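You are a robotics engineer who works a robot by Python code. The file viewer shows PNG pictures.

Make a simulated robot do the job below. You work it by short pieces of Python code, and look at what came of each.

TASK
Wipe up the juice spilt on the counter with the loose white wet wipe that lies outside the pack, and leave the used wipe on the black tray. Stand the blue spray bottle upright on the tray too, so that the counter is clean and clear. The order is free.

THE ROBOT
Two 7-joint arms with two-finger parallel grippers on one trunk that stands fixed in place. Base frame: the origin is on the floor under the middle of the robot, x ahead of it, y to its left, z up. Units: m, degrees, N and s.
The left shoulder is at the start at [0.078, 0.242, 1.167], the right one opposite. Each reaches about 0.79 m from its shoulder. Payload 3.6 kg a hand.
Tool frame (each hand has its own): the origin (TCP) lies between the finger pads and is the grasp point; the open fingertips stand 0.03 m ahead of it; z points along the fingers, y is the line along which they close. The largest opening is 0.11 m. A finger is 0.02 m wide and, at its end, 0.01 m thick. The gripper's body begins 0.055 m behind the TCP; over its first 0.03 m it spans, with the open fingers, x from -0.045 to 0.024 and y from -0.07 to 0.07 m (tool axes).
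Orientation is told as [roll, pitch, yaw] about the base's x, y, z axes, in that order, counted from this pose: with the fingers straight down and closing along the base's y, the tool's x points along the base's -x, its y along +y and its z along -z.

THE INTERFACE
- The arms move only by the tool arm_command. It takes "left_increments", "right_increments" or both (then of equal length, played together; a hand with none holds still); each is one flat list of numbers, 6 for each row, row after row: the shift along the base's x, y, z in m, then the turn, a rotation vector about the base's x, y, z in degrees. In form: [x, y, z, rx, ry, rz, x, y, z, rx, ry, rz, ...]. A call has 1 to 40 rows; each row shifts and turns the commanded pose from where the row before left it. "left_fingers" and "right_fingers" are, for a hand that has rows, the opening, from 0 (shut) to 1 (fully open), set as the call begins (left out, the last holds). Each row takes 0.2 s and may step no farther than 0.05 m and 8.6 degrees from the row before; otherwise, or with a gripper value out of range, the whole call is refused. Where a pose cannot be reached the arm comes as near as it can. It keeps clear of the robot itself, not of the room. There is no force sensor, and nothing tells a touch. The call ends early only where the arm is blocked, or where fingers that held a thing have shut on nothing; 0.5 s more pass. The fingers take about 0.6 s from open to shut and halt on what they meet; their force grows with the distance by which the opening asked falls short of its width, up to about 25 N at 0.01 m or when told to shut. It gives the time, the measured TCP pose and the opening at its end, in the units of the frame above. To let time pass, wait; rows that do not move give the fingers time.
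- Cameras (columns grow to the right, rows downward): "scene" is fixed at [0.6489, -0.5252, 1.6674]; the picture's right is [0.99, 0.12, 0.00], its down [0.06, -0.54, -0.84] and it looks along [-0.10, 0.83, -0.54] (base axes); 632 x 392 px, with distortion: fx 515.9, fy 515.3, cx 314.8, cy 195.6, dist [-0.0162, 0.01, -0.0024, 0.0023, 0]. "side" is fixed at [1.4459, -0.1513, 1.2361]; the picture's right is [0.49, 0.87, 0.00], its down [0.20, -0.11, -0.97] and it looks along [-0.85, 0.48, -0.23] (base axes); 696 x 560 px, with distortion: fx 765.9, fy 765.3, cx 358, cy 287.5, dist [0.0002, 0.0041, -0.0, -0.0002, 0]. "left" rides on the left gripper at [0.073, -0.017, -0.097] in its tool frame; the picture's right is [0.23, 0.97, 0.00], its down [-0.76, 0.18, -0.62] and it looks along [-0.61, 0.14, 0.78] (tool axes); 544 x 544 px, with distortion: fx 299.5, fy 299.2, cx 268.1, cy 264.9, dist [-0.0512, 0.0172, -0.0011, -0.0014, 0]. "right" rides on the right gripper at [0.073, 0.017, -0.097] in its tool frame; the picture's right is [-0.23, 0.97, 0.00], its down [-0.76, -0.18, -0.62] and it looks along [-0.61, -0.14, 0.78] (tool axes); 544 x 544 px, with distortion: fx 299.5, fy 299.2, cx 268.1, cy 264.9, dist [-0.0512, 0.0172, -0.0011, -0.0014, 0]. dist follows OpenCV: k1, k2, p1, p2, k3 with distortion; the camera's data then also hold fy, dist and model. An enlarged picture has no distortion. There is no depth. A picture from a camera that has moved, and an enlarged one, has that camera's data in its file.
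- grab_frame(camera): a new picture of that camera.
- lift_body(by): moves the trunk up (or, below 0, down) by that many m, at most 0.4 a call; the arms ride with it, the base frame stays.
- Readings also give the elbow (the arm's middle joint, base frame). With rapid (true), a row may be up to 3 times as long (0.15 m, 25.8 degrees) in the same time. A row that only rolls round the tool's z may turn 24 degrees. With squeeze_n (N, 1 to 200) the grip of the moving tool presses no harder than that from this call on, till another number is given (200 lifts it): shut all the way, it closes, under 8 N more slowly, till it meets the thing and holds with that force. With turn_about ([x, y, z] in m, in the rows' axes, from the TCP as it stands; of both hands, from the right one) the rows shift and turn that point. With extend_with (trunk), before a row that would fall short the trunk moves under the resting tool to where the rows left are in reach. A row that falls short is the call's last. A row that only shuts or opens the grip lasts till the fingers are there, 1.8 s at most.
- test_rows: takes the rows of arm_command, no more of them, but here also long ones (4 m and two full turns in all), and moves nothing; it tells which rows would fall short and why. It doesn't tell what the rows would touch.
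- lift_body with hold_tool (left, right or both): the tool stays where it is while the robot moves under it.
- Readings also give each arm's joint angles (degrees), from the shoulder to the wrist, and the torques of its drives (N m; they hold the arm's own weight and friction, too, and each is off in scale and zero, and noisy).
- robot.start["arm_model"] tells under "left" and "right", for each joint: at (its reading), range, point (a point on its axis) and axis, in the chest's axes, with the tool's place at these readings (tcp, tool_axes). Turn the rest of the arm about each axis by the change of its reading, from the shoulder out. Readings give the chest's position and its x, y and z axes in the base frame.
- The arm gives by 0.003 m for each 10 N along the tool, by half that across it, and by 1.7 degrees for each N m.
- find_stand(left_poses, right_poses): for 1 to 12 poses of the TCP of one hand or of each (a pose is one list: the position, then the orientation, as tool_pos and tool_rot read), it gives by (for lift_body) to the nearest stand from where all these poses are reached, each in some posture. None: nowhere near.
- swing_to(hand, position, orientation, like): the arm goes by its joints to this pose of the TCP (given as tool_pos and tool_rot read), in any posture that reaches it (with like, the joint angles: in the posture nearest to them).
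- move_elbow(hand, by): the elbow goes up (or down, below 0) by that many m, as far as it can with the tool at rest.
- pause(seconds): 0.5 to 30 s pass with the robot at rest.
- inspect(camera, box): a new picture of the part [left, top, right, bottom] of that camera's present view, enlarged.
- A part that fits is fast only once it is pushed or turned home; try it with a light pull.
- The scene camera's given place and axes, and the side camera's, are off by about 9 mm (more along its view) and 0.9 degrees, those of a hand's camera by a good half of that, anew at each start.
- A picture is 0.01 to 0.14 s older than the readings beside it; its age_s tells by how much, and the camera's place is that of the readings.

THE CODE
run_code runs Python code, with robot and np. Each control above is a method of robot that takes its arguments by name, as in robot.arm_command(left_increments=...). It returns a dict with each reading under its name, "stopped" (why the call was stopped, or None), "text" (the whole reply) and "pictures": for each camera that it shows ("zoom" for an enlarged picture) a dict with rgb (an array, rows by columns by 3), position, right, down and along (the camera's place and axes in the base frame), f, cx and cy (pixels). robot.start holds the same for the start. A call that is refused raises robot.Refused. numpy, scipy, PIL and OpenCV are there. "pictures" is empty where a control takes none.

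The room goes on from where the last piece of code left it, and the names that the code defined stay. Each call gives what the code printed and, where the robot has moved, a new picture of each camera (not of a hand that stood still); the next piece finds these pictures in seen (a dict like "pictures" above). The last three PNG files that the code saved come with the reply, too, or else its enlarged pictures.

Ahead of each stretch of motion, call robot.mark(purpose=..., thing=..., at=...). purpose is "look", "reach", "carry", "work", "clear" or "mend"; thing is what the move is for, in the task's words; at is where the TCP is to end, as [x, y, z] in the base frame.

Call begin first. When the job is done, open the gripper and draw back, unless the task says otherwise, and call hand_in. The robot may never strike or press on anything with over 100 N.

Request:
begin()

```text
The code runs in /workdir/runs/start0.
time_s: 0.0
left_tool_pos: [0.3298, 0.3871, 1.1634]
left_tool_rot: [-0.1, -0.1, 0.1]
left_grip_width: 0.1102
left_joint angles: [23.7, 128.7, 0.4, 121.3, 162.1, -101.5, 55.9]
left_joint torques: [4.91, 7.9, 4.85, -3.94, 0.05, 0.04, -0.04]
left_elbow: [0.0557, 0.4865, 1.3613]
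right_tool_pos: [0.407, 0.0607, 1.1108]
right_tool_rot: [0.0, 0.0, 0.1]
right_grip_width: 0.1099
right_joint angles: [119.0, 2.5, -87.0, 90.1, -108.4, 114.8, -129.3]
right_joint torques: [14.24, 2.19, 6.89, -2.37, 0.05, -0.16, -0.11]
right_elbow: [0.3737, -0.2278, 1.2739]
trunk travel left (down, up): [-0.283, 0.48]
chest position: [0.0583, 0.0008, 1.1699]
chest axes: [[0.9865, 0.0, -0.1636], [0.0, 1.0, -0.0002], [0.1636, 0.0002, 0.9865]]
at 0 s; pictures: scene, right, left, side
```

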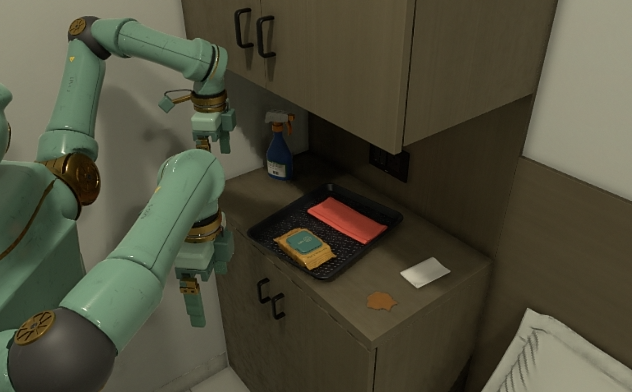

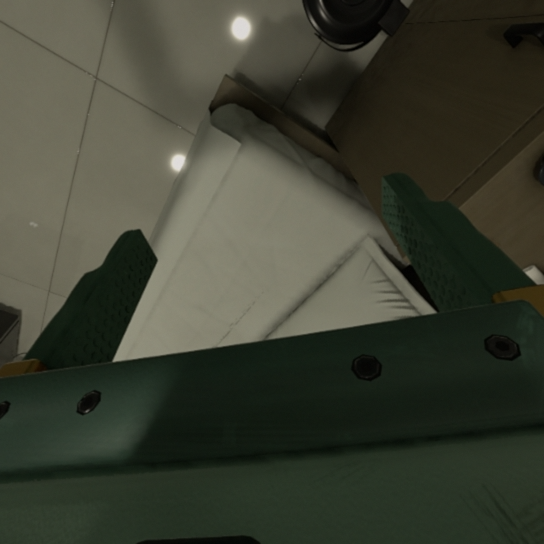

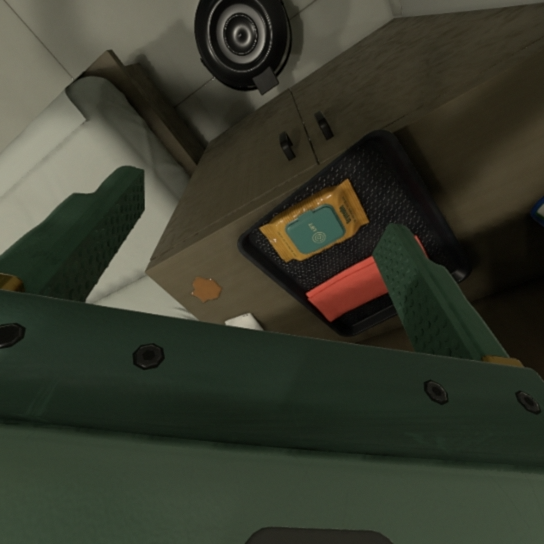

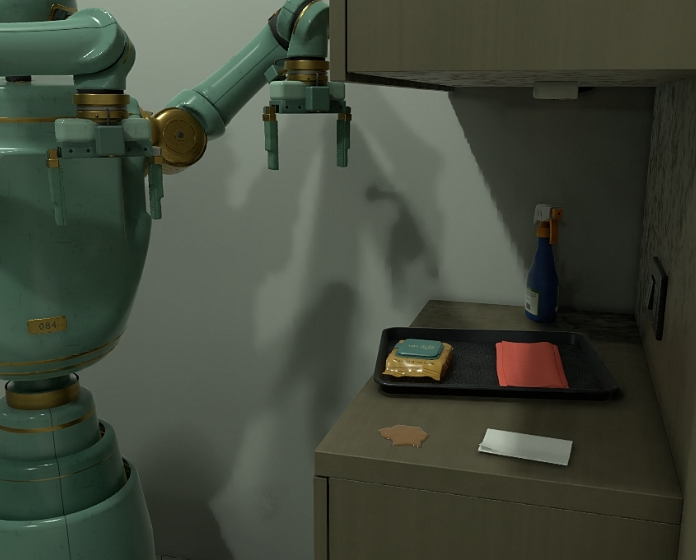

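```python
import json
S=robot.start
print(S.keys())
print(S['text'])
for k,v in S['pictures'].items():
    print(k,{a:(b if a!='rgb' else b.shape) for a,b in v.items()})
print(S['arm_model'])
from PIL import Image
r=robot.inspect(camera='scene',box=[230,90,500,350]); Image.fromarray(r['pictures']['zoom']['rgb']).save('a.png'); print(r['text']); Z1=r['pictures']['zoom']
r=robot.inspect(camera='side',box=[300,180,696,520]); Image.fromarray(r['pictures']['zoom']['rgb']).save('b.png'); Z2=r['pictures']['zoom']
print({a:(b if a!='rgb' else b.shape) for a,b in Z2.items()})
```

```text
dict_keys(['stopped', 'text', 'time_s', 'left_tool_pos', 'left_tool_rot', 'left_grip_width', 'left_joint angles', 'left_joint torques', 'left_elbow', 'right_tool_pos', 'right_tool_rot', 'right_grip_width', 'right_joint angles', 'right_joint torques', 'right_elbow', 'trunk travel left (down, up)', 'chest position', 'chest axes', 'pictures', 'arm_model'])
time_s: 0.0
left_tool_pos: [0.3298, 0.3871, 1.1634]
left_tool_rot: [-0.1, -0.1, 0.1]
left_grip_width: 0.1102
left_joint angles: [23.7, 128.7, 0.4, 121.3, 162.1, -101.5, 55.9]
left_joint torques: [4.91, 7.9, 4.85, -3.94, 0.05, 0.04, -0.04]
left_elbow: [0.0557, 0.4865, 1.3613]
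right_tool_pos: [0.407, 0.0607, 1.1108]
right_tool_rot: [0.0, 0.0, 0.1]
right_grip_width: 0.1099
right_joint angles: [119.0, 2.5, -87.0, 90.1, -108.4, 114.8, -129.3]
right_joint torques: [14.24, 2.19, 6.89, -2.37, 0.05, -0.16, -0.11]
right_elbow: [0.3737, -0.2278, 1.2739]
trunk travel left (down, up): [-0.283, 0.48]
chest position: [0.0583, 0.0008, 1.1699]
chest axes: [[0.9865, 0.0, -0.1636], [0.0, 1.0, -0.0002], [0.1636, 0.0002, 0.9865]]
scene {'position': array([ 0.6489, -0.5252,  1.6674]), 'right': array([0.9928, 0.1195, 0.    ]), 'down': array([ 0.0647, -0.5379, -0.8405]), 'along': array([-0.1004,  0.8345, -0.5418]), 'f': 515.9, 'cx': 314.8, 'cy': 195.6, 'fy': 515.3, 'dist': array([-0.0162,  0.01  , -0.0024,  0.0023,  0.    ]), 'model': 'radial', 'age_s': 0.12, 'rgb': (392, 632, 3)}
right {'position': array([0.3332, 0.0774, 1.2067]), 'right': array([2.256e-01, 9.742e-01, 6.000e-04]), 'down': array([ 0.7623, -0.177 ,  0.6226]), 'along': array([ 0.6066, -0.14  , -0.7825]), 'f': 299.5, 'cx': 268.1, 'cy': 264.9, 'fy': 299.2, 'dist': array([-0.0512,  0.0172, -0.0011, -0.0014,  0.    ]), 'model': 'radial', 'age_s': 0.128, 'rgb': (544, 544, 3)}
left {'position': array([0.2593, 0.3694, 1.2605]), 'right': array([-2.291e-01,  9.734e-01,  5.000e-04]), 'down': array([0.7608, 0.1788, 0.6239]), 'along': array([ 0.6072,  0.1434, -0.7816]), 'f': 299.5, 'cx': 268.1, 'cy': 264.9, 'fy': 299.2, 'dist': array([-0.0512,  0.0172, -0.0011, -0.0014,  0.    ]), 'model': 'radial', 'age_s': 0.125, 'rgb': (544, 544, 3)}
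side {'position': array([ 1.4459, -0.1513,  1.2361]), 'right': array([0.4914, 0.8709, 0.    ]), 'down': array([ 0.2035, -0.1148, -0.9723]), 'along': array([-0.8468,  0.4778, -0.2337]), 'f': 765.9, 'cx': 358.0, 'cy': 287.5, 'fy': 765.3, 'dist': array([ 0.0002,  0.0041, -0.    , -0.0002,  0.    ]), 'model': 'radial', 'age_s': 0.097, 'rgb': (560, 696, 3)}
{'left': {'at': [23.73, 128.68, 0.4, 121.34, 162.12, -101.53, 55.87], 'range': [[-66.0, 170.0], [-23.0, 147.0], [-147.0, 147.0], [2.0, 144.0], [-164.0, 164.0], [-164.0, 164.0], [-172.0, 172.0]], 'point': [[0.0194, 0.1734, 0.0002], [0.0194, 0.2415, 0.0002], [-0.0042, 0.3145, 0.0538], [-0.0325, 0.4849, 0.1907], [0.059, 0.4665, 0.2158], [0.2374, 0.3862, 0.2257], [0.2464, 0.3863, 0.1715]], 'axis': [[0.0, -1.0, -0.0002], [0.9152, -0.0001, 0.4029], [0.2519, -0.7805, -0.5722], [0.3208, 0.6252, -0.7115], [-0.9108, 0.4097, -0.0507], [-0.789, -0.4869, 0.3747], [-0.1653, -0.0005, 0.9862]], 'slides': [False, False, False, False, False, False, False], 'tcp': [0.2688, 0.3863, 0.0383], 'tool_axes': [[-0.9862, -0.0011, -0.1653], [-0.0012, 1.0, 0.0003], [0.1653, 0.0005, -0.9862]]}, 'right': {'at': [118.96, 2.51, -86.99, 90.07, -108.38, 114.75, -129.31], 'range': [[-66.0, 170.0], [-23.0, 147.0], [-147.0, 147.0], [2.0, 144.0], [-164.0, 164.0], [-164.0, 164.0], [-172.0, 172.0]], 'point': [[0.0194, -0.1739, 0.0002], [0.0194, -0.2419, 0.0001], [0.1012, -0.2461, 0.0455], [0.2925, -0.2265, 0.1532], [0.319, -0.1358, 0.1734], [0.3213, 0.0596, 0.1865], [0.3303, 0.0596, 0.1323]], 'axis': [[0.0, -1.0, -0.0002], [0.4846, 0.0002, -0.8747], [0.8739, -0.0438, 0.4842], [-0.486, -0.0527, 0.8724], [0.0117, 0.9977, 0.0668], [-0.5796, 0.5485, -0.6027], [0.1632, 0.0002, -0.9866]], 'slides': [False, False, False, False, False, False, False], 'tcp': [0.3523, 0.0596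, -0.0009], 'tool_axes': [[-0.9866, -0.0003, -0.1632], [-0.0004, 1.0, 0.0001], [0.1632, 0.0002, -0.9866]]}}
1.49 times; it has an f, cx and cy of its own
{'position': array([ 1.4459, -0.1513,  1.2361]), 'right': array([0.4914, 0.8709, 0.    ]), 'down': array([ 0.2035, -0.1148, -0.9723]), 'along': array([-0.8468,  0.4778, -0.2337]), 'f': 1264.9, 'cx': 116.7, 'cy': 177.6, 'age_s': 0.097, 'rgb': (562, 696, 3)}
at 0 s; pictures: a.png, b.png
```

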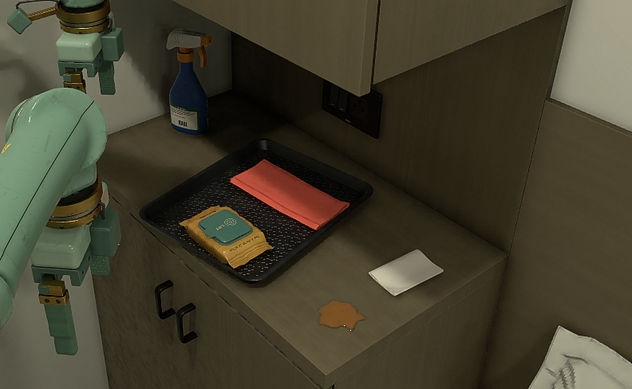

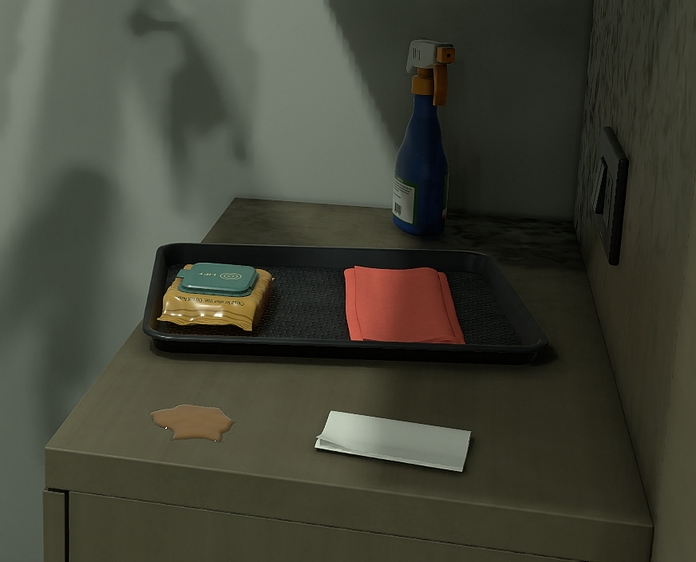

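```python
import cv2
def ray(p,uv):
    u,v=uv
    if 'dist' in p and p['dist'] is not None:
        K=np.array([[p['f'],0,p['cx']],[0,p.get('fy',p['f']),p['cy']],[0,0,1.]])
        x,y=cv2.undistortPoints(np.array([[[u,v]]],float),K,np.array(p['dist'],float))[0,0]
    else:
        x=(u-p['cx'])/p['f'];y=(v-p['cy'])/p['f']
    d=x*np.array(p['right'])+y*np.array(p['down'])+np.array(p['along'])
    return np.array(p['position'],float),d/np.linalg.norm(d)
def proj(p,X):
    X=np.array(X,float)-p['position']
    c=np.array([X@p['right'],X@p['down'],X@p['along']])
    K=np.array([[p['f'],0,p['cx']],[0,p.get('fy',p['f']),p['cy']],[0,0,1.]])
    d=np.array(p['dist'],float) if 'dist' in p else np.zeros(5)
    return cv2.projectPoints(c.reshape(1,1,3),np.zeros(3),np.zeros(3),K,d)[0][0,0]
def tri(*obs):
    A=np.zeros((3,3));b=np.zeros(3);R=[ray(p,uv) for p,uv in obs]
    for o,d in R:
        M=np.eye(3)-np.outer(d,d);A+=M;b+=M@o
    X=np.linalg.solve(A,b)
    return X,[round(float(np.linalg.norm(np.cross(X-o,d))),4) for o,d in R]
def onz(p,uv,z):
    o,d=ray(p,uv);return o+d*(z-o[2])/d[2]
def zoom(cam,box,name):
    r=robot.inspect(camera=cam,box=box);p=r['pictures']['zoom'];Image.fromarray(p['rgb']).save(name);return p
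np.set_printoptions(precision=4,suppress=True)
Z3=zoom('scene',[355,245,465,325],'a.png')
Z4=zoom('side',[365,385,595,505],'b.png')
Z5=zoom('left',[130,110,480,360],'c.png')
for z in (Z3,Z4,Z5): print(z['rgb'].shape,z['f'],z['cx'],z['cy'])
```

```text
(389, 632, 3) 2494.6 -144.8 -239.4
(562, 696, 3) 2317.3 -21.3 -196.1
(544, 544, 3) 453.0 212.5 318.5
at 0 s; pictures: a.png, b.png, c.png
```

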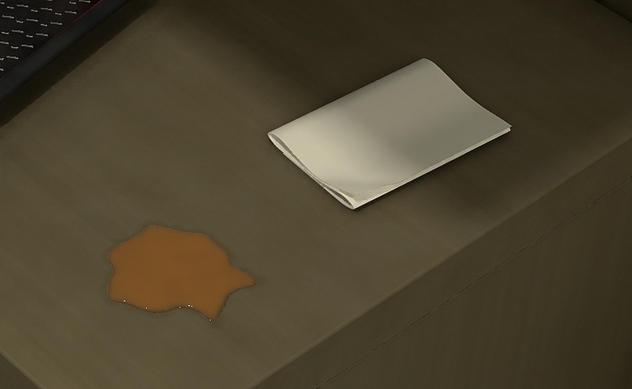

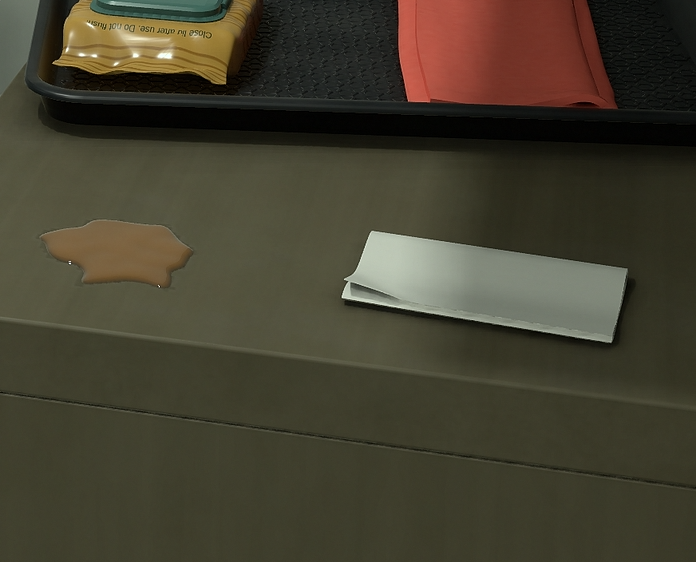

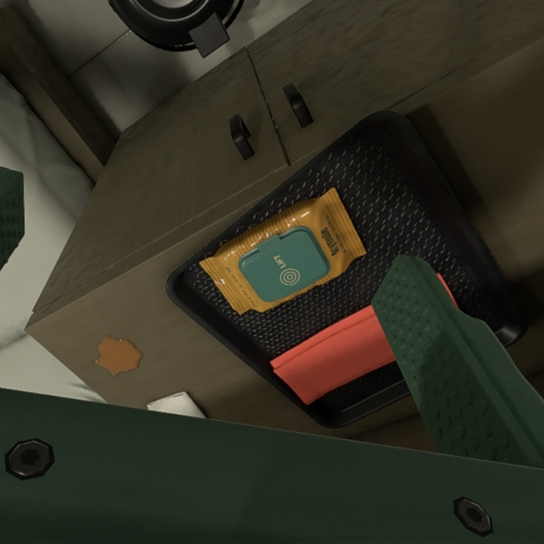

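```python
P=S['pictures']
pts={'wA':[(Z3,(268,133)),(Z4,(372,231))],'wB':[(Z3,(425,58)),(Z4,(628,268))],'wC':[(Z3,(511,128)),(Z4,(612,342))],'wD':[(Z3,(354,208)),(Z4,(342,298))],
's1':[(Z3,(255,282)),(Z4,(165,288))],'s2':[(Z3,(212,320)),(Z4,(82,283))],
'cFR':[(Z1,(328,374)),(Z2,(45,447))],'cFR3':[(Z1,(328,374)),(Z2,(45,447)),(Z5,(26,329))],'cBR':[(Z1,(505,256)),(Z2,(652,527))],
'cBL':[(Z1,(232,90)),(Z2,(574,221))],
'wA3':[(Z3,(268,133)),(Z4,(372,231)),(Z5,(185,392))],
'lidc':[(Z1,(229,222)),(Z2,(230,276)),(Z5,(289,277))],
'sc':[(Z3,(175,270)),(Z4,(120,252)),(Z5,(119,355))],
}
for k,v in pts.items(): print(k,*tri(*v))
Z6=zoom('scene',[240,100,320,190],'a.png')
Z7=zoom('side',[480,190,620,335],'b.png')
Z8=zoom('scene',[240,175,410,290],'c.png')
```

```text
wA [0.7403 0.4373 0.8357] [0.0014, 0.0014]
wB [0.8217 0.5029 0.8374] [0.002, 0.002]
wC [0.8612 0.4562 0.8339] [0.0024, 0.0024]
wD [0.7807 0.3901 0.8333] [0.0016, 0.0016]
s1 [0.733  0.338  0.8299] [0.0014, 0.0014]
s2 [0.7131 0.3111 0.8301] [0.0013, 0.0013]
cFR [0.6808 0.2216 0.8314] [0.0015, 0.0015]
cFR3 [0.6752 0.2253 0.825 ] [0.0065, 0.0026, 0.0058]
cBR [0.9694 0.5166 0.8266] [0.002, 0.002]
cBL [0.4377 1.0499 0.8298] [0.0005, 0.0005]
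wA3 [0.7364 0.4419 0.8304] [0.0051, 0.0022, 0.0044]
lidc [0.4996 0.5082 0.8628] [0.0041, 0.0018, 0.0032]
sc [0.6916 0.3442 0.8252] [0.0053, 0.002, 0.0046]
at 0 s; pictures: a.png, b.png, c.png
```

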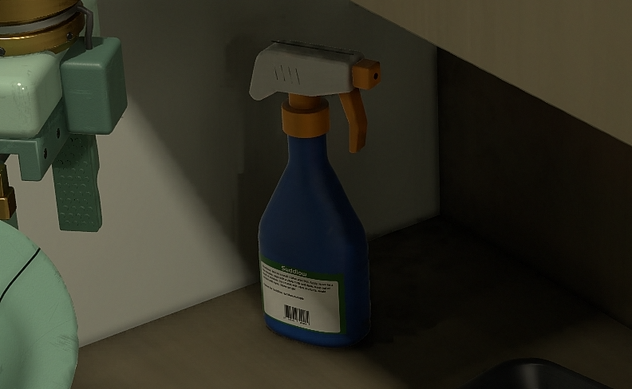

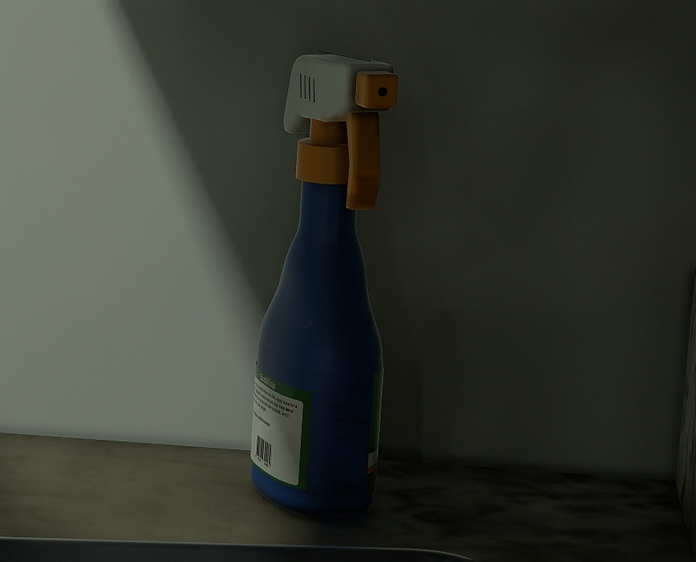

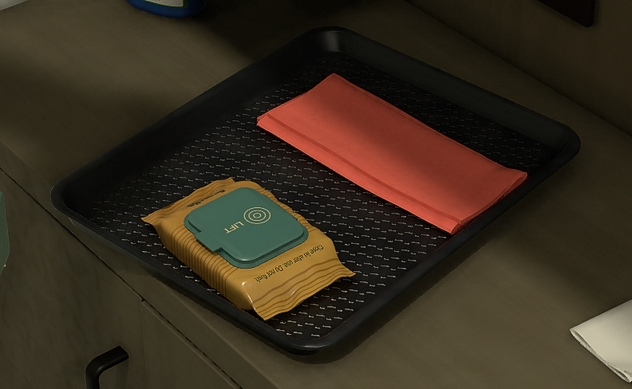

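```python
pts={'noz':[(Z6,(376,75)),(Z7,(383,92))],
'trig':[(Z6,(357,152)),(Z7,(362,208))],
'collar':[(Z6,(305,116)),(Z7,(324,161))],
'headback':[(Z6,(253,97)),(Z7,(287,130))],
'cabFRb':[(P['scene'],(400,150)),(P['side'],(340,78))],
'cabBRb':[(P['scene'],(535,92)),(P['side'],(696,68))],
'cabdoorcorner':[(P['scene'],(393,155)),(P['side'],(331,81))],
'clothBL':[(Z8,(334,73)),(Z2,(432,267))],
'clothFL':[(Z8,(258,120)),(Z2,(345,268))],
'clothBR':[(Z8,(527,174)),(Z2,(465,342))],
'packFR':[(Z8,(262,320)),(Z2,(158,319)),(Z5,(199,263))],
'packBR':[(Z8,(355,274)),(Z2,(251,330)),(Z5,(241,314))],
'packFL':[(Z8,(142,219)),(Z5,(334,187))],
'packBL':[(Z8,(231,178)),(Z5,(367,254))],
}
U=np.array([0.7071,0.7071,0]);V=np.array([-0.7071,0.7071,0]);O=np.array([0.677,0.224,0])
def cv_(X): X=np.array(X)-O; return np.array([X@U,X@V,X[2]])
for k,v in pts.items():
    X,e=tri(*v);print(k,X,e,cv_(X))
for n,uv in dict(FL=(50,195),BL=(325,25),BR=(582,140),FR=(305,358)).items():
    X=onz(Z8,uv,0.853);print('tray',n,X,cv_(X))
for n,uv in dict(FL=(158,243),BL=(490,252),BR=(552,348),FR=(140,335)).items():
    X=onz(Z2,uv,0.853);print('tray',n,X,cv_(X))
for X in ([0.9694,0.5166,0.8266],[0.4377,1.0499,0.8298],onz(Z2,(236,197),0.829),onz(Z6,(315,325),0.83),onz(Z7,(315,495),0.83)): print(X,cv_(X))
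Z9=zoom('side',[230,20,420,190],'a.png')
Z10=zoom('side',[20,80,210,240],'b.png')
Z11=zoom('scene',[150,215,260,335],'c.png')
```

```text
noz [0.422  0.8458 1.0428] [0.0013, 0.0013] [0.2594 0.62   1.0428]
trig [0.4071 0.8504 0.9837] [0.0001, 0.0001] [0.2521 0.6338 0.9837]
collar [0.3687 0.8618 1.0016] [0.0017, 0.0017] [0.233  0.669  1.0016]
headback [0.3308 0.871  1.0105] [0.001, 0.001] [0.2127 0.7023 1.0105]
cabFRb [0.6981 0.2495 1.264 ] [0.0016, 0.0016] [0.0329 0.0031 1.264 ]
cabBRb [0.9614 0.4858 1.2774] [0.0102, 0.0102] [ 0.3862 -0.016   1.2774]
cabdoorcorner [0.6875 0.243  1.2594] [0.0003, 0.0003] [0.0209 0.0061 1.2594]
clothBL [0.5431 0.7238 0.8534] [0.0025, 0.0025] [0.2588 0.4481 0.8534]
clothFL [0.4862 0.6585 0.8457] [0.0013, 0.0013] [0.1724 0.4421 0.8457]
clothBR [0.7086 0.6055 0.849 ] [0.0006, 0.0006] [0.2921 0.2474 0.849 ]
packFR [0.5179 0.4157 0.8411] [0.0036, 0.0016, 0.0036] [0.023  0.2481 0.8411]
packBR [0.5779 0.4783 0.8382] [0.005, 0.0027, 0.004] [0.1098 0.2499 0.8382]
packFL [0.4083 0.5297 0.8316] [0.0048, 0.0048] [0.0262 0.4062 0.8316]
packBL [0.4706 0.5948 0.8297] [0.0033, 0.0033] [0.1163 0.4082 0.8297]
tray FL [0.3408 0.529  0.853 ] [-0.0221  0.4534  0.853 ]
tray BL [0.5277 0.8069 0.853 ] [0.3066 0.5177 0.853 ]
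tray BR [0.7527 0.6532 0.853 ] [0.357 0.25  0.853]
tray FR [0.5575 0.3679 0.853 ] [0.0173 0.1863 0.853 ]
tray FL [0.3393 0.5236 0.853 ] [-0.0269  0.4506  0.853 ]
tray BL [0.5374 0.8076 0.853 ] [0.3139 0.5113 0.853 ]
tray BR [0.7628 0.6492 0.853 ] [0.3613 0.24   0.853 ]
tray FR [0.5684 0.3667 0.853 ] [0.0241 0.1777 0.853 ]
[0.9694, 0.5166, 0.8266] [0.4137 0.0001 0.8266]
[0.4377, 1.0499, 0.8298] [0.4148 0.7532 0.8298]
[0.1403 0.7627 0.829 ] [0.0014 0.7604 0.829 ]
[0.3682 0.871  0.83  ] [0.2391 0.6759 0.83  ]
[0.3699 0.8663 0.83  ] [0.237  0.6713 0.83  ]
at 0 s; pictures: a.png, b.png, c.png
```

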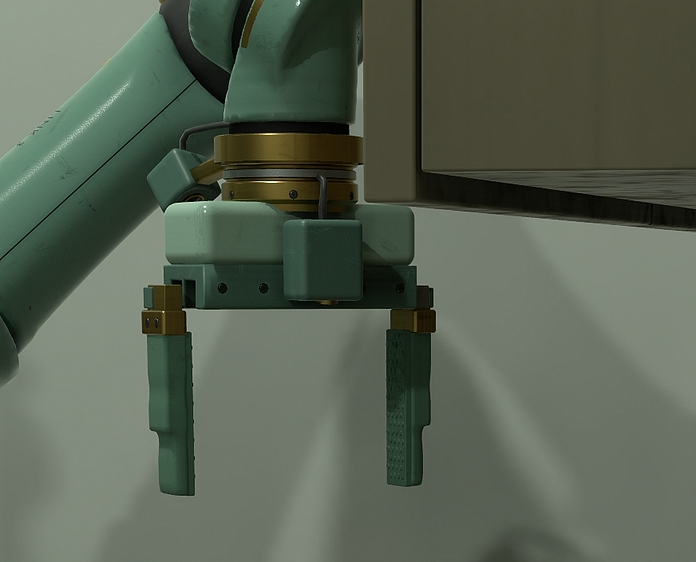

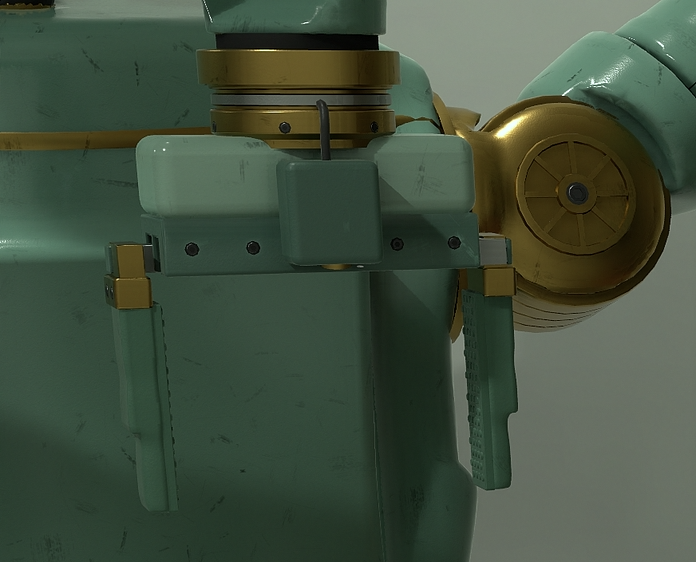

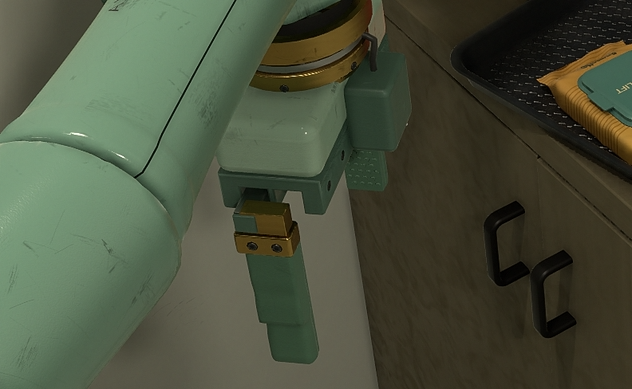

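```python
from scipy.spatial.transform import Rotation as Rot
R0=np.diag([-1.,1,-1])
def Rt(rpy): return Rot.from_euler('xyz',rpy,degrees=True).as_matrix()@R0
def rpy_of(R): return Rot.from_matrix(R@R0.T).as_euler('xyz',degrees=True)
def tips(pos,rot,w):
    R=Rt(rot);out=[]
    for s in(-1,1):
        out.append([np.array(pos)+R@np.array([x,s*(w/2+y),0.03]) for x,y in((-.01,0),(.01,0),(.01,.01),(-.01,.01))])
    return out
def draw(p,polys,name,gam=0.7,sc=1):
    im=(255*(p['rgb']/255.)**gam).astype(np.uint8).copy()
    if sc!=1: im=cv2.resize(im,None,fx=sc,fy=sc,interpolation=cv2.INTER_CUBIC)
    for pl in polys:
        q=np.array([(proj(p,X)+.5)*sc-.5 for X in pl])
        cv2.polylines(im,[np.round(q*16).astype(np.int32)],True,(255,0,0),1,cv2.LINE_AA,4)
    Image.fromarray(im).save(name)
TL=tips(S['left_tool_pos'],S['left_tool_rot'],.11);TR=tips(S['right_tool_pos'],S['right_tool_rot'],.11)
draw(Z9,TL,'a.png');draw(Z10,TR,'b.png');draw(Z11,TR,'c.png')
for z,T in((Z9,TL),(Z10,TR),(Z11,TR),(Z6,TL)):
    print([[proj(z,X).round(1).tolist() for X in t] for t in T])
```

```text
[[[196.6, 500.3], [179.6, 497.2], [160.2, 498.1], [177.0, 501.2]], [[402.3, 491.2], [383.3, 488.4], [400.9, 487.6], [420.1, 490.4]]]
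[[[191.3, 519.6], [181.9, 512.2], [153.5, 514.3], [162.5, 521.8]], [[491.2, 497.4], [477.4, 490.7], [502.8, 488.9], [517.0, 495.5]]]
[[[318.2, 344.5], [277.2, 340.8], [270.5, 356.6], [311.9, 360.4]], [[379.7, 189.8], [342.8, 186.8], [348.1, 174.4], [384.7, 177.3]]]
[[[26.7, 343.8], [-15.1, 341.2], [-21.6, 352.3], [20.6, 354.9]], [[88.2, 232.7], [49.7, 230.6], [55.0, 221.4], [93.3, 223.5]]]
at 0 s; pictures: a.png, b.png, c.png
```

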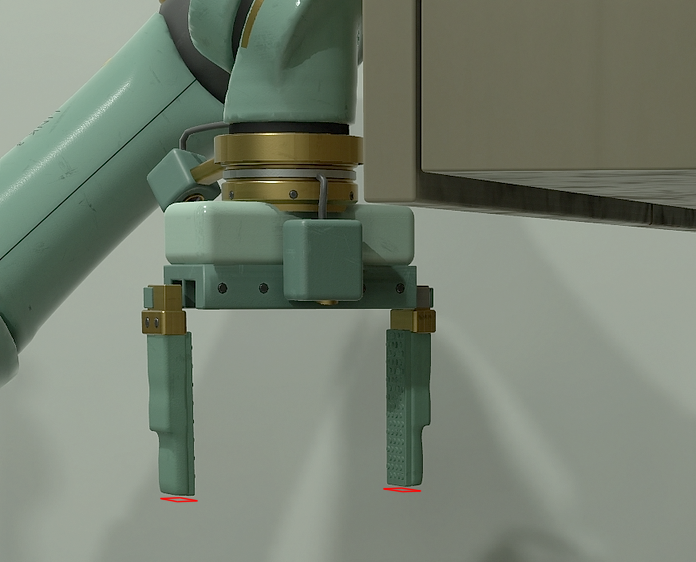

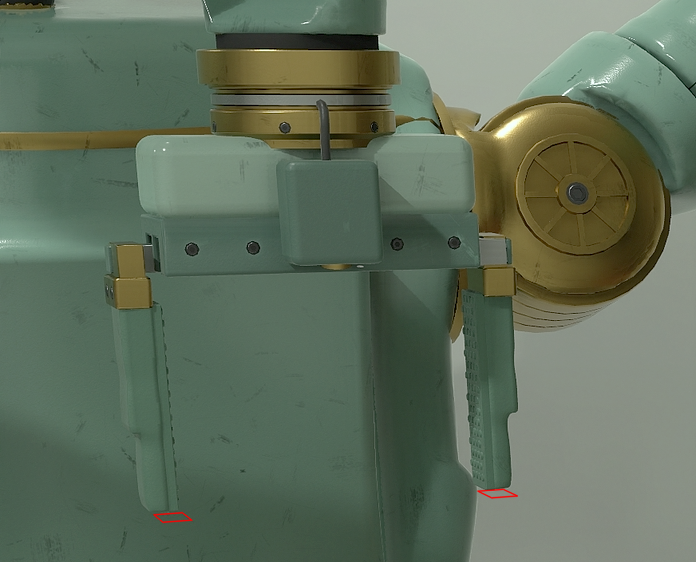

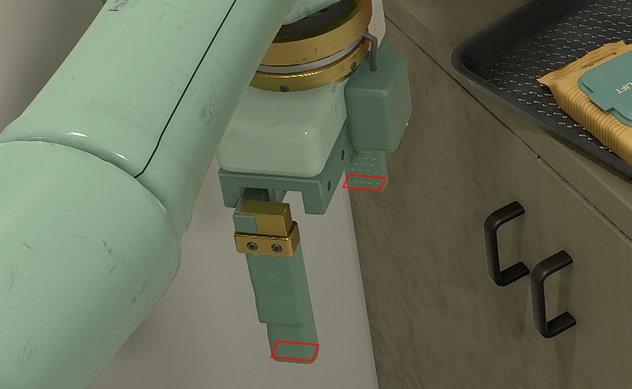

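```python
def Raz(az,tilt,roll=0):
    # fingers tilted from straight down by tilt towards azimuth az, then rolled round the tool z
    return Rot.from_euler('z',az,degrees=True).as_matrix()@Rot.from_euler('y',-tilt,degrees=True).as_matrix()@R0@Rot.from_euler('z',roll,degrees=True).as_matrix()
def pose(p,R): return [float(x) for x in list(p)+list(rpy_of(R))]
for nm,ps in {'wipe vert 39':[pose([0.80,0.447,0.858],Raz(39,0))],'wipe vert -51':[pose([0.80,0.447,0.858],Raz(-51,0))],
 'wipe t15':[pose([0.80,0.447,0.858],Raz(39,15))],'wipe t30':[pose([0.79,0.44,0.858],Raz(39,30))],
 'spill':[pose([0.695,0.342,0.858],Raz(39,0))],
 'bottle':[pose([0.369,0.865,0.90],Raz(75,70,180))],'place':[pose([0.5,0.6,0.91],Raz(50,70,180))]}.items():
    r=robot.find_stand(left_poses=ps);print(nm,r['text'])
Za=zoom('side',[470,415,586,480],'a.png')
Zb=zoom('scene',[395,250,460,295],'b.png')
```

```text
wipe vert 39 by: None
wipe vert -51 by: None
wipe t15 by: None
wipe t30 by: None
spill by: -0.2
bottle by: -0.2
place by: 0.0
at 0 s; pictures: scene, side, a.png, b.png
```

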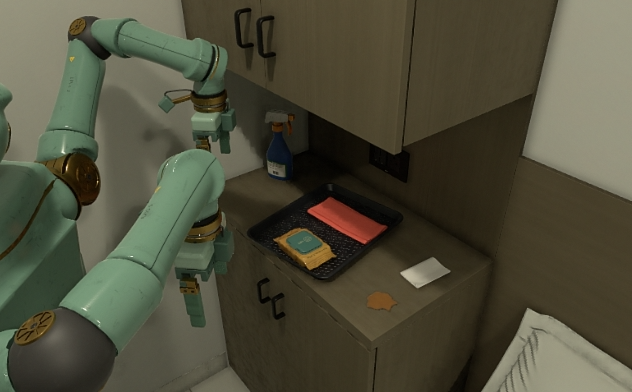

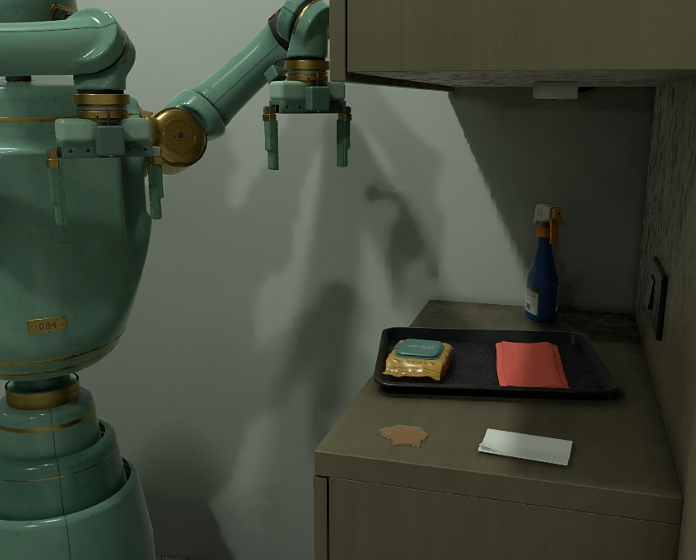

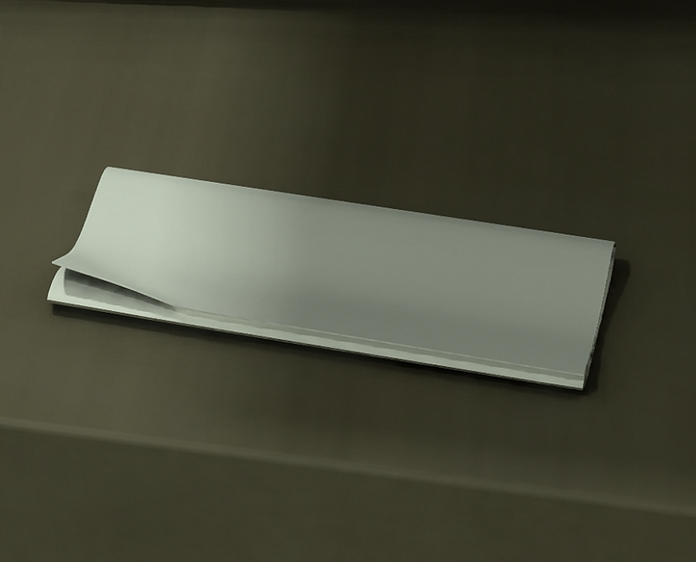

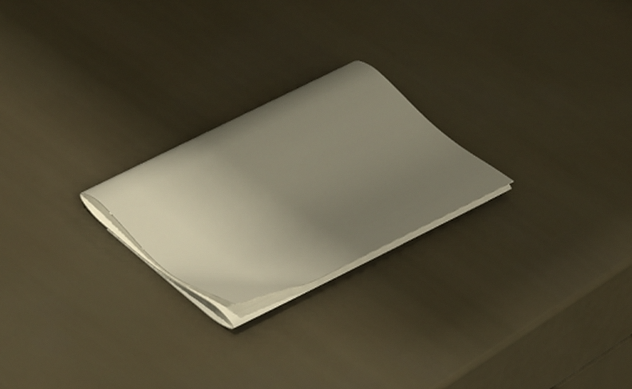

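```python
wc=np.array([0.801,0.4466,0.83]);wd=np.array([np.cos(np.radians(39)),np.sin(np.radians(39)),0])
for s in (0,-0.02,-0.04):
    out=[]
    for t in (10,20,30,35,40,45,50,60):
        o=[]
        for roll in (0,180):
            R=Raz(39,t,roll);tip=wc+s*wd+np.array([0,0,0.01*np.sin(np.radians(t))]);p=tip-0.03*R[:,2]
            o.append(robot.find_stand(left_poses=[pose(p,R)])['by'])
        out.append((t,o))
    print(s,out)
for x in (0.68,0.70,0.72,0.74,0.76,0.78):
    print(x,robot.find_stand(left_poses=[pose([x,0.242,0.858],Raz(0,0))])['by'],robot.find_stand(left_poses=[pose([x,0.242,0.76],Raz(0,0))])['by'])
r=robot.test_rows(left_increments=[0.44,0.03,-0.30,0,-30,0]);print(r)
```

```text
0 [(10, [None, None]), (20, [None, None]), (30, [-0.2, -0.2]), (35, [-0.2, -0.2]), (40, [-0.2, -0.2]), (45, [-0.2, -0.2]), (50, [-0.2, -0.2]), (60, [-0.2, -0.2])]
-0.02 [(10, [None, None]), (20, [None, None]), (30, [-0.2, -0.2]), (35, [-0.2, -0.2]), (40, [-0.2, -0.2]), (45, [-0.2, -0.2]), (50, [-0.2, -0.2]), (60, [-0.2, -0.2])]
-0.04 [(10, [None, None]), (20, [-0.2, -0.2]), (30, [-0.2, -0.2]), (35, [-0.2, -0.2]), (40, [-0.2, -0.2]), (45, [-0.2, -0.2]), (50, [-0.2, -0.2]), (60, [-0.2, -0.2])]
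0.68 -0.2 -0.2
0.7 -0.2 -0.2
0.72 -0.2 -0.2
0.74 None None
0.76 None None
0.78 None None
{'stopped': None, 'text': 'left hand would fall short: row 1 (row 1: joint 1, 2 at its end (1 is at the shoulder); short by 0.098 m and 6.0 degrees; the last pose is in reach with the trunk moved by -0.2 m; with extend_with the robot looks for a place from which the rows are in reach)', 'left hand would fall short': 'row 1 (row 1: joint 1, 2 at its end (1 is at the shoulder); short by 0.098 m and 6.0 degrees; the last pose is in reach with the trunk moved by -0.2 m; with extend_with the robot looks for a place from which the rows are in reach)', 'pictures': {}}
at 0 s; pictures: scene, side
```

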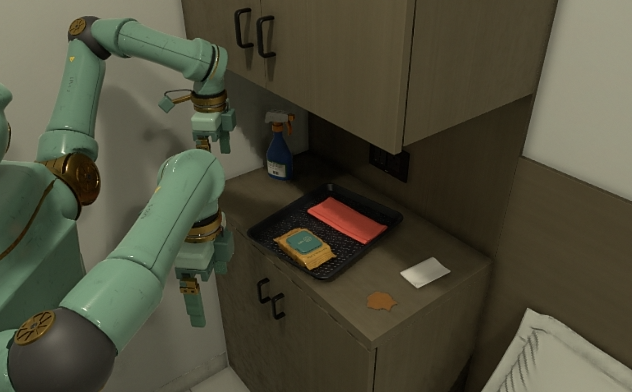

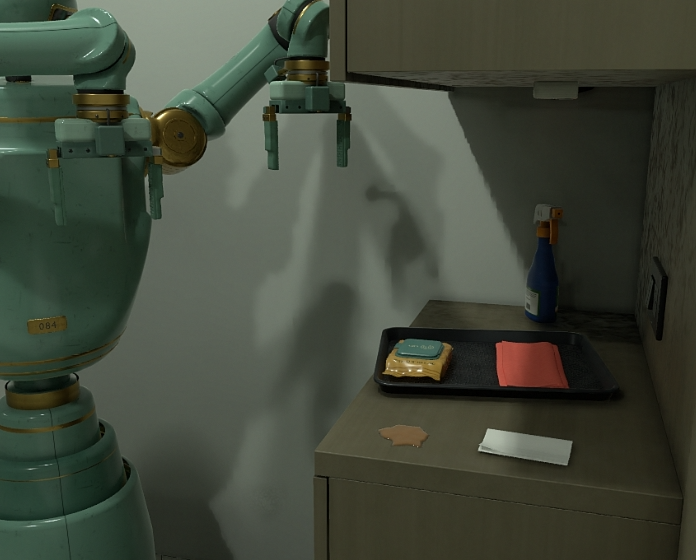

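```python
def projN(p,X):
    X=np.array(X,float).reshape(-1,3)-p['position']
    c=np.stack([X@p['right'],X@p['down'],X@p['along']],1)
    x=c[:,0]/c[:,2];y=c[:,1]/c[:,2]
    if 'dist' in p:
        k1,k2,p1,p2,k3=p['dist'];r2=x*x+y*y;g=1+k1*r2+k2*r2*r2
        x,y=x*g+2*p1*x*y+p2*(r2+2*x*x),y*g+p1*(r2+2*y*y)+2*p2*x*y
    return np.stack([x*p['f']+p['cx'],y*p.get('fy',p['f'])+p['cy']],1)
def W(u,v,z): return O+u*U+v*V+np.array([0,0,z])
def top(p,z,name,ur=(-0.06,0.44),vr=(-0.02,0.78),s=1400,gam=0.55,grid=0.05):
    # picture: up = +u, left = +v
    us=np.arange(ur[1],ur[0],-1/s);vs=np.arange(vr[1],vr[0],-1/s)
    VV,UU=np.meshgrid(vs,us)
    X=O+UU[...,None]*U+VV[...,None]*V+np.array([0,0,z])
    q=projN(p,X).reshape(UU.shape+(2,)).astype(np.float32)
    im=cv2.remap((255*(p['rgb']/255.)**gam).astype(np.uint8),q[...,0],q[...,1],cv2.INTER_CUBIC)
    if grid:
      for u in np.arange(np.ceil(ur[0]/grid)*grid,ur[1],grid):
        r=int(round((ur[1]-u)*s));im[max(r,0):r+1,::4]=(0,255,255);cv2.putText(im,'%.2f'%u,(2,r-2),0,0.4,(255,255,0))
      for v in np.arange(np.ceil(vr[0]/grid)*grid,vr[1],grid):
        c=int(round((vr[1]-v)*s));im[::4,max(c,0):c+1]=(0,255,255);cv2.putText(im,'%.2f'%v,(c+2,12),0,0.4,(255,255,0))
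    if name: Image.fromarray(im).save(name)
    return im
top(Z1,0.833,'a.png');top(Z8,0.835,'b.png',ur=(-0.05,0.38),vr=(0.15,0.55),s=2000);top(Z5,0.830,'c.png',ur=(-0.05,0.38),vr=(0.15,0.55),s=2000)
M=S['arm_model']['left']
def fk(q,chest):
    Rm=np.eye(3);t=np.zeros(3);pts=[]
    for i in range(7):
        a=np.array(M['axis'][i]);a=a/np.linalg.norm(a);p=np.array(M['point'][i])
        pts.append(Rm@p+t)
        Ri=Rot.from_rotvec(a*np.radians(q[i]-M['at'][i])).as_matrix()
        t=t+Rm@(p-Ri@p);Rm=Rm@Ri
    C=np.array(chest[1]).T;c=np.array(chest[0])
    return C@(Rm@np.array(M['tcp'])+t)+c, C@Rm@np.array(M['tool_axes']).T, np.array([C@p+c for p in pts])
ch0=(S['chest position'],S['chest axes'])
print(fk(S['left_joint angles'],ch0))
print(fk([0,0,0,0,0,0,0],([0,0,0],np.eye(3))))
```

```text
(array([0.3299, 0.3872, 1.1637]), array([[-0.9999, -0.0025,  0.002 ],
       [-0.0025,  1.    ,  0.0004],
       [-0.002 ,  0.0004, -0.9999]]), array([[0.0775, 0.1742, 1.1669],
       [0.0775, 0.2423, 1.1669],
       [0.063 , 0.3153, 1.2236],
       [0.0575, 0.4857, 1.3633],
       [0.1519, 0.4673, 1.3731],
       [0.3296, 0.3871, 1.3537],
       [0.3296, 0.3872, 1.2987]]))
(array([ 0.0198,  0.2417, -0.7899]), array([[-1.    ,  0.0001,  0.0006],
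       [ 0.0001,  1.    ,  0.0004],
       [-0.0006,  0.0004, -1.    ]]), array([[ 0.0194,  0.1734,  0.0002],
       [ 0.0194,  0.2415,  0.0002],
       [ 0.0194,  0.2416, -0.0934],
       [ 0.0488,  0.2416, -0.3118],
       [ 0.0197,  0.2417, -0.404 ],
       [ 0.0198,  0.2417, -0.5999],
       [ 0.0197,  0.2417, -0.6548]]))
at 0 s; pictures: a.png, b.png, c.png
```

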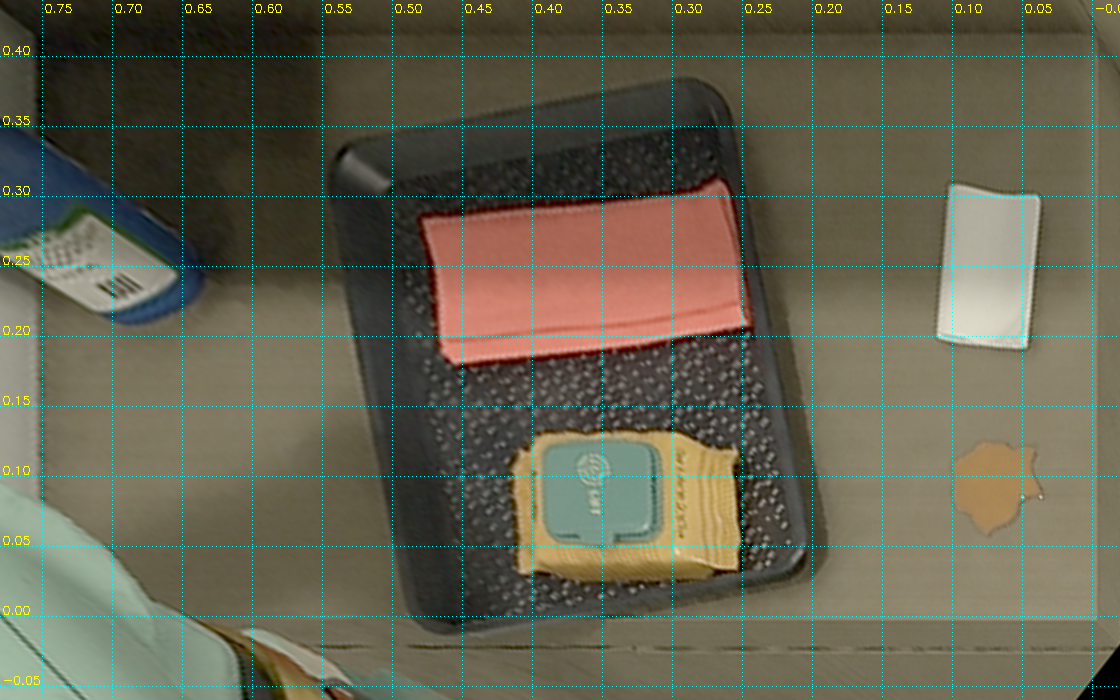

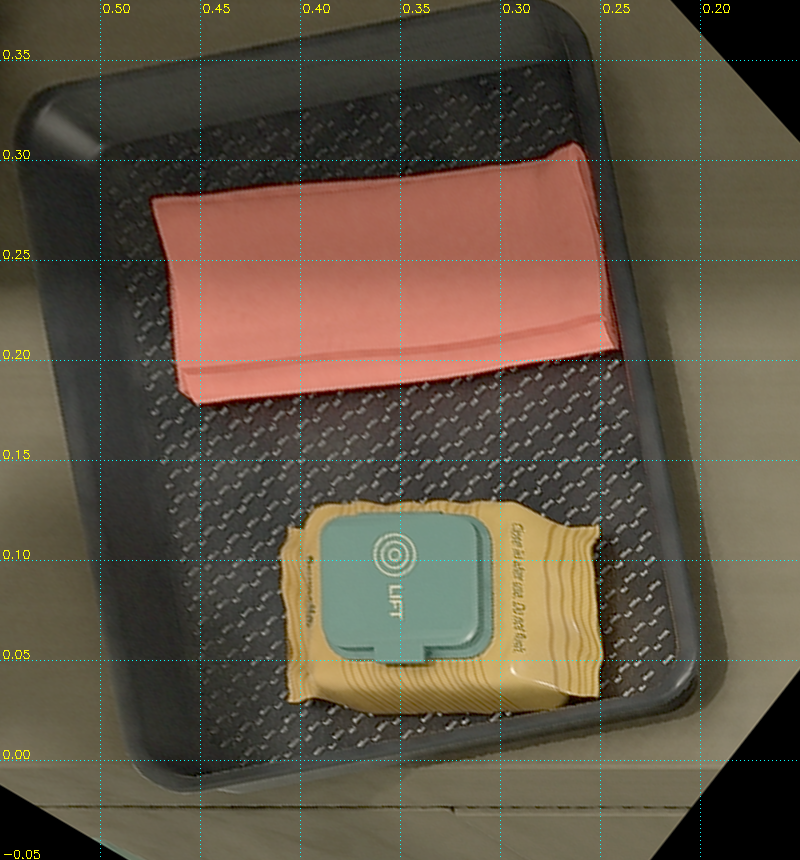

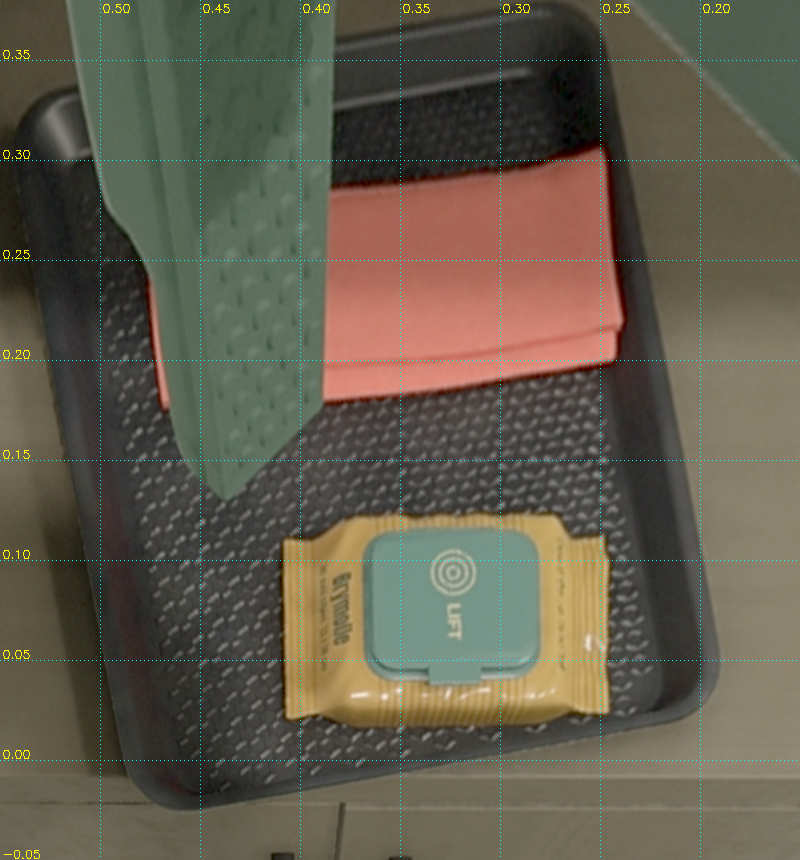

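```python
def fs(p,R=None): return robot.find_stand(left_poses=[pose(p,Raz(0,0) if R is None else R)])['by']
for z in (1.1,0.95,0.8,0.65,0.5,0.35):
    print(z,[(round(x,2),fs([x,0.242,z])) for x in np.arange(0.52,0.80,0.02)])
print([(round(z,2),fs([0.25,0.4,z])) for z in np.arange(0.08,0.5,0.02)])
```

```text
1.1 [(np.float64(0.52), 0.0), (np.float64(0.54), 0.0), (np.float64(0.56), 0.0), (np.float64(0.58), 0.0), (np.float64(0.6), 0.0), (np.float64(0.62), 0.0), (np.float64(0.64), -0.1), (np.float64(0.66), None), (np.float64(0.68), None), (np.float64(0.7), None), (np.float64(0.72), None), (np.float64(0.74), None), (np.float64(0.76), None), (np.float64(0.78), None), (np.float64(0.8), None)]
0.95 [(np.float64(0.52), 0.0), (np.float64(0.54), 0.0), (np.float64(0.56), 0.0), (np.float64(0.58), -0.1), (np.float64(0.6), -0.2), (np.float64(0.62), -0.2), (np.float64(0.64), -0.2), (np.float64(0.66), -0.2), (np.float64(0.68), -0.2), (np.float64(0.7), -0.2), (np.float64(0.72), None), (np.float64(0.74), None), (np.float64(0.76), None), (np.float64(0.78), None), (np.float64(0.8), None)]
0.8 [(np.float64(0.52), 0.0), (np.float64(0.54), -0.1), (np.float64(0.56), -0.1), (np.float64(0.58), -0.1), (np.float64(0.6), -0.2), (np.float64(0.62), -0.2), (np.float64(0.64), -0.2), (np.float64(0.66), -0.2), (np.float64(0.68), -0.2), (np.float64(0.7), -0.2), (np.float64(0.72), -0.2), (np.float64(0.74), None), (np.float64(0.76), None), (np.float64(0.78), None), (np.float64(0.8), None)]
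0.65 [(np.float64(0.52), -0.1), (np.float64(0.54), -0.1), (np.float64(0.56), -0.2), (np.float64(0.58), -0.2), (np.float64(0.6), -0.2), (np.float64(0.62), -0.2), (np.float64(0.64), -0.2), (np.float64(0.66), -0.2), (np.float64(0.68), -0.2), (np.float64(0.7), -0.2), (np.float64(0.72), -0.2), (np.float64(0.74), None), (np.float64(0.76), None), (np.float64(0.78), None), (np.float64(0.8), None)]
0.5 [(np.float64(0.52), -0.2), (np.float64(0.54), -0.2), (np.float64(0.56), -0.2), (np.float64(0.58), -0.2), (np.float64(0.6), -0.2), (np.float64(0.62), -0.2), (np.float64(0.64), -0.2), (np.float64(0.66), -0.2), (np.float64(0.68), None), (np.float64(0.7), None), (np.float64(0.72), None), (np.float64(0.74), None), (np.float64(0.76), None), (np.float64(0.78), None), (np.float64(0.8), None)]
0.35 [(np.float64(0.52), -0.2), (np.float64(0.54), -0.2), (np.float64(0.56), None), (np.float64(0.58), None), (np.float64(0.6), None), (np.float64(0.62), None), (np.float64(0.64), None), (np.float64(0.66), None), (np.float64(0.68), None), (np.float64(0.7), None), (np.float64(0.72), None), (np.float64(0.74), None), (np.float64(0.76), None), (np.float64(0.78), None), (np.float64(0.8), None)]
[(np.float64(0.08), None), (np.float64(0.1), None), (np.float64(0.12), None), (np.float64(0.14), None), (np.float64(0.16), None), (np.float64(0.18), None), (np.float64(0.2), None), (np.float64(0.22), None), (np.float64(0.24), -0.2), (np.float64(0.26), -0.2), (np.float64(0.28), -0.2), (np.float64(0.3), -0.2), (np.float64(0.32), -0.2), (np.float64(0.34), -0.2), (np.float64(0.36), -0.2), (np.float64(0.38), -0.2), (np.float64(0.4), -0.2), (np.float64(0.42), -0.2), (np.float64(0.44), -0.1), (np.float64(0.46), -0.1), (np.float64(0.48), -0.1)]
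at 0 s; pictures: scene, side
```

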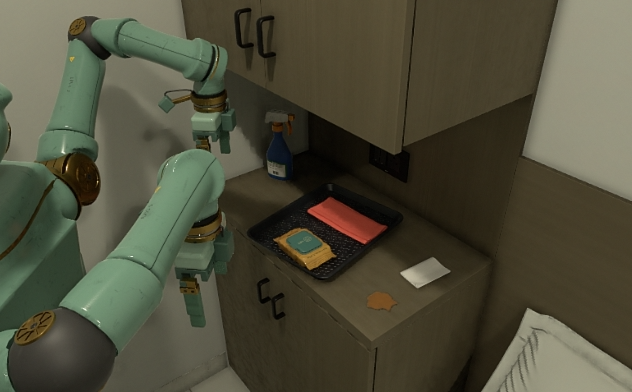

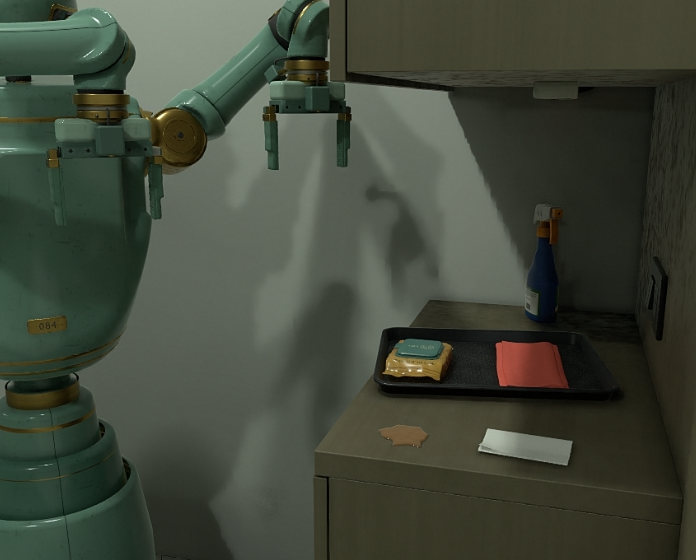

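```python
from scipy.optimize import least_squares
def edge(c,el,ok):
    d=np.array([np.cos(np.radians(el)),0,np.sin(np.radians(el))]);R=Raz(0,90+el-20)
    lo,hi=0.45,0.75
    for i in range(8):
        m=(lo+hi)/2;w=c+m*d
        if fs(w+0.19*R[:,2],R) in ok: lo=m
        else: hi=m
    return (c+lo*d)[[0,2]]
E={}
E[0]=[edge(np.array([0.078,0.242,1.167]),e,[0.0]) for e in(40,0,-40,-70)]
E[1]=[edge(np.array([0.11,0.242,1.067]),e,[0.0,-0.1]) for e in(0,-20,-45,-70)]
E[2]=[edge(np.array([0.16,0.242,0.967]),e,[0.0,-0.1,-0.2]) for e in(10,-15,-45,-70)]
for k,v in E.items():
    v=np.array(v);s=least_squares(lambda x:np.linalg.norm(v-x[:2],axis=1)-x[2],[0.1,1.1,0.58]);print(k,v.tolist(),s.x,s.fun)
```

```text
0 [[0.4505489576887218, 1.4796056929920867], [0.5655, 1.167], [0.4514466660205018, 0.8536410402778121], [0.24473481987126355, 0.7088998473668697]] [0.0793 1.166  0.486 ] [-0.0001  0.0002 -0.0002  0.0001]
1 [[0.603359375, 1.067], [0.5747073663730313, 0.8978603509959778], [0.4588577596244569, 0.7181422403755431], [0.2779372344376429, 0.6055962404969191]] [0.1197 1.0628 0.4838] [-0.0001  0.0002 -0.0002  0.0001]
2 [[0.7254950769249788, 1.0667120395196825], [0.7169166092197911, 0.8177746443080778], [0.568519894287072, 0.558480105712928], [0.35759679374166575, 0.42410727103814105]] [0.1637 0.9618 0.5715] [-0.      0.0001 -0.0001  0.    ]
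at 0 s; pictures: scene, side
```

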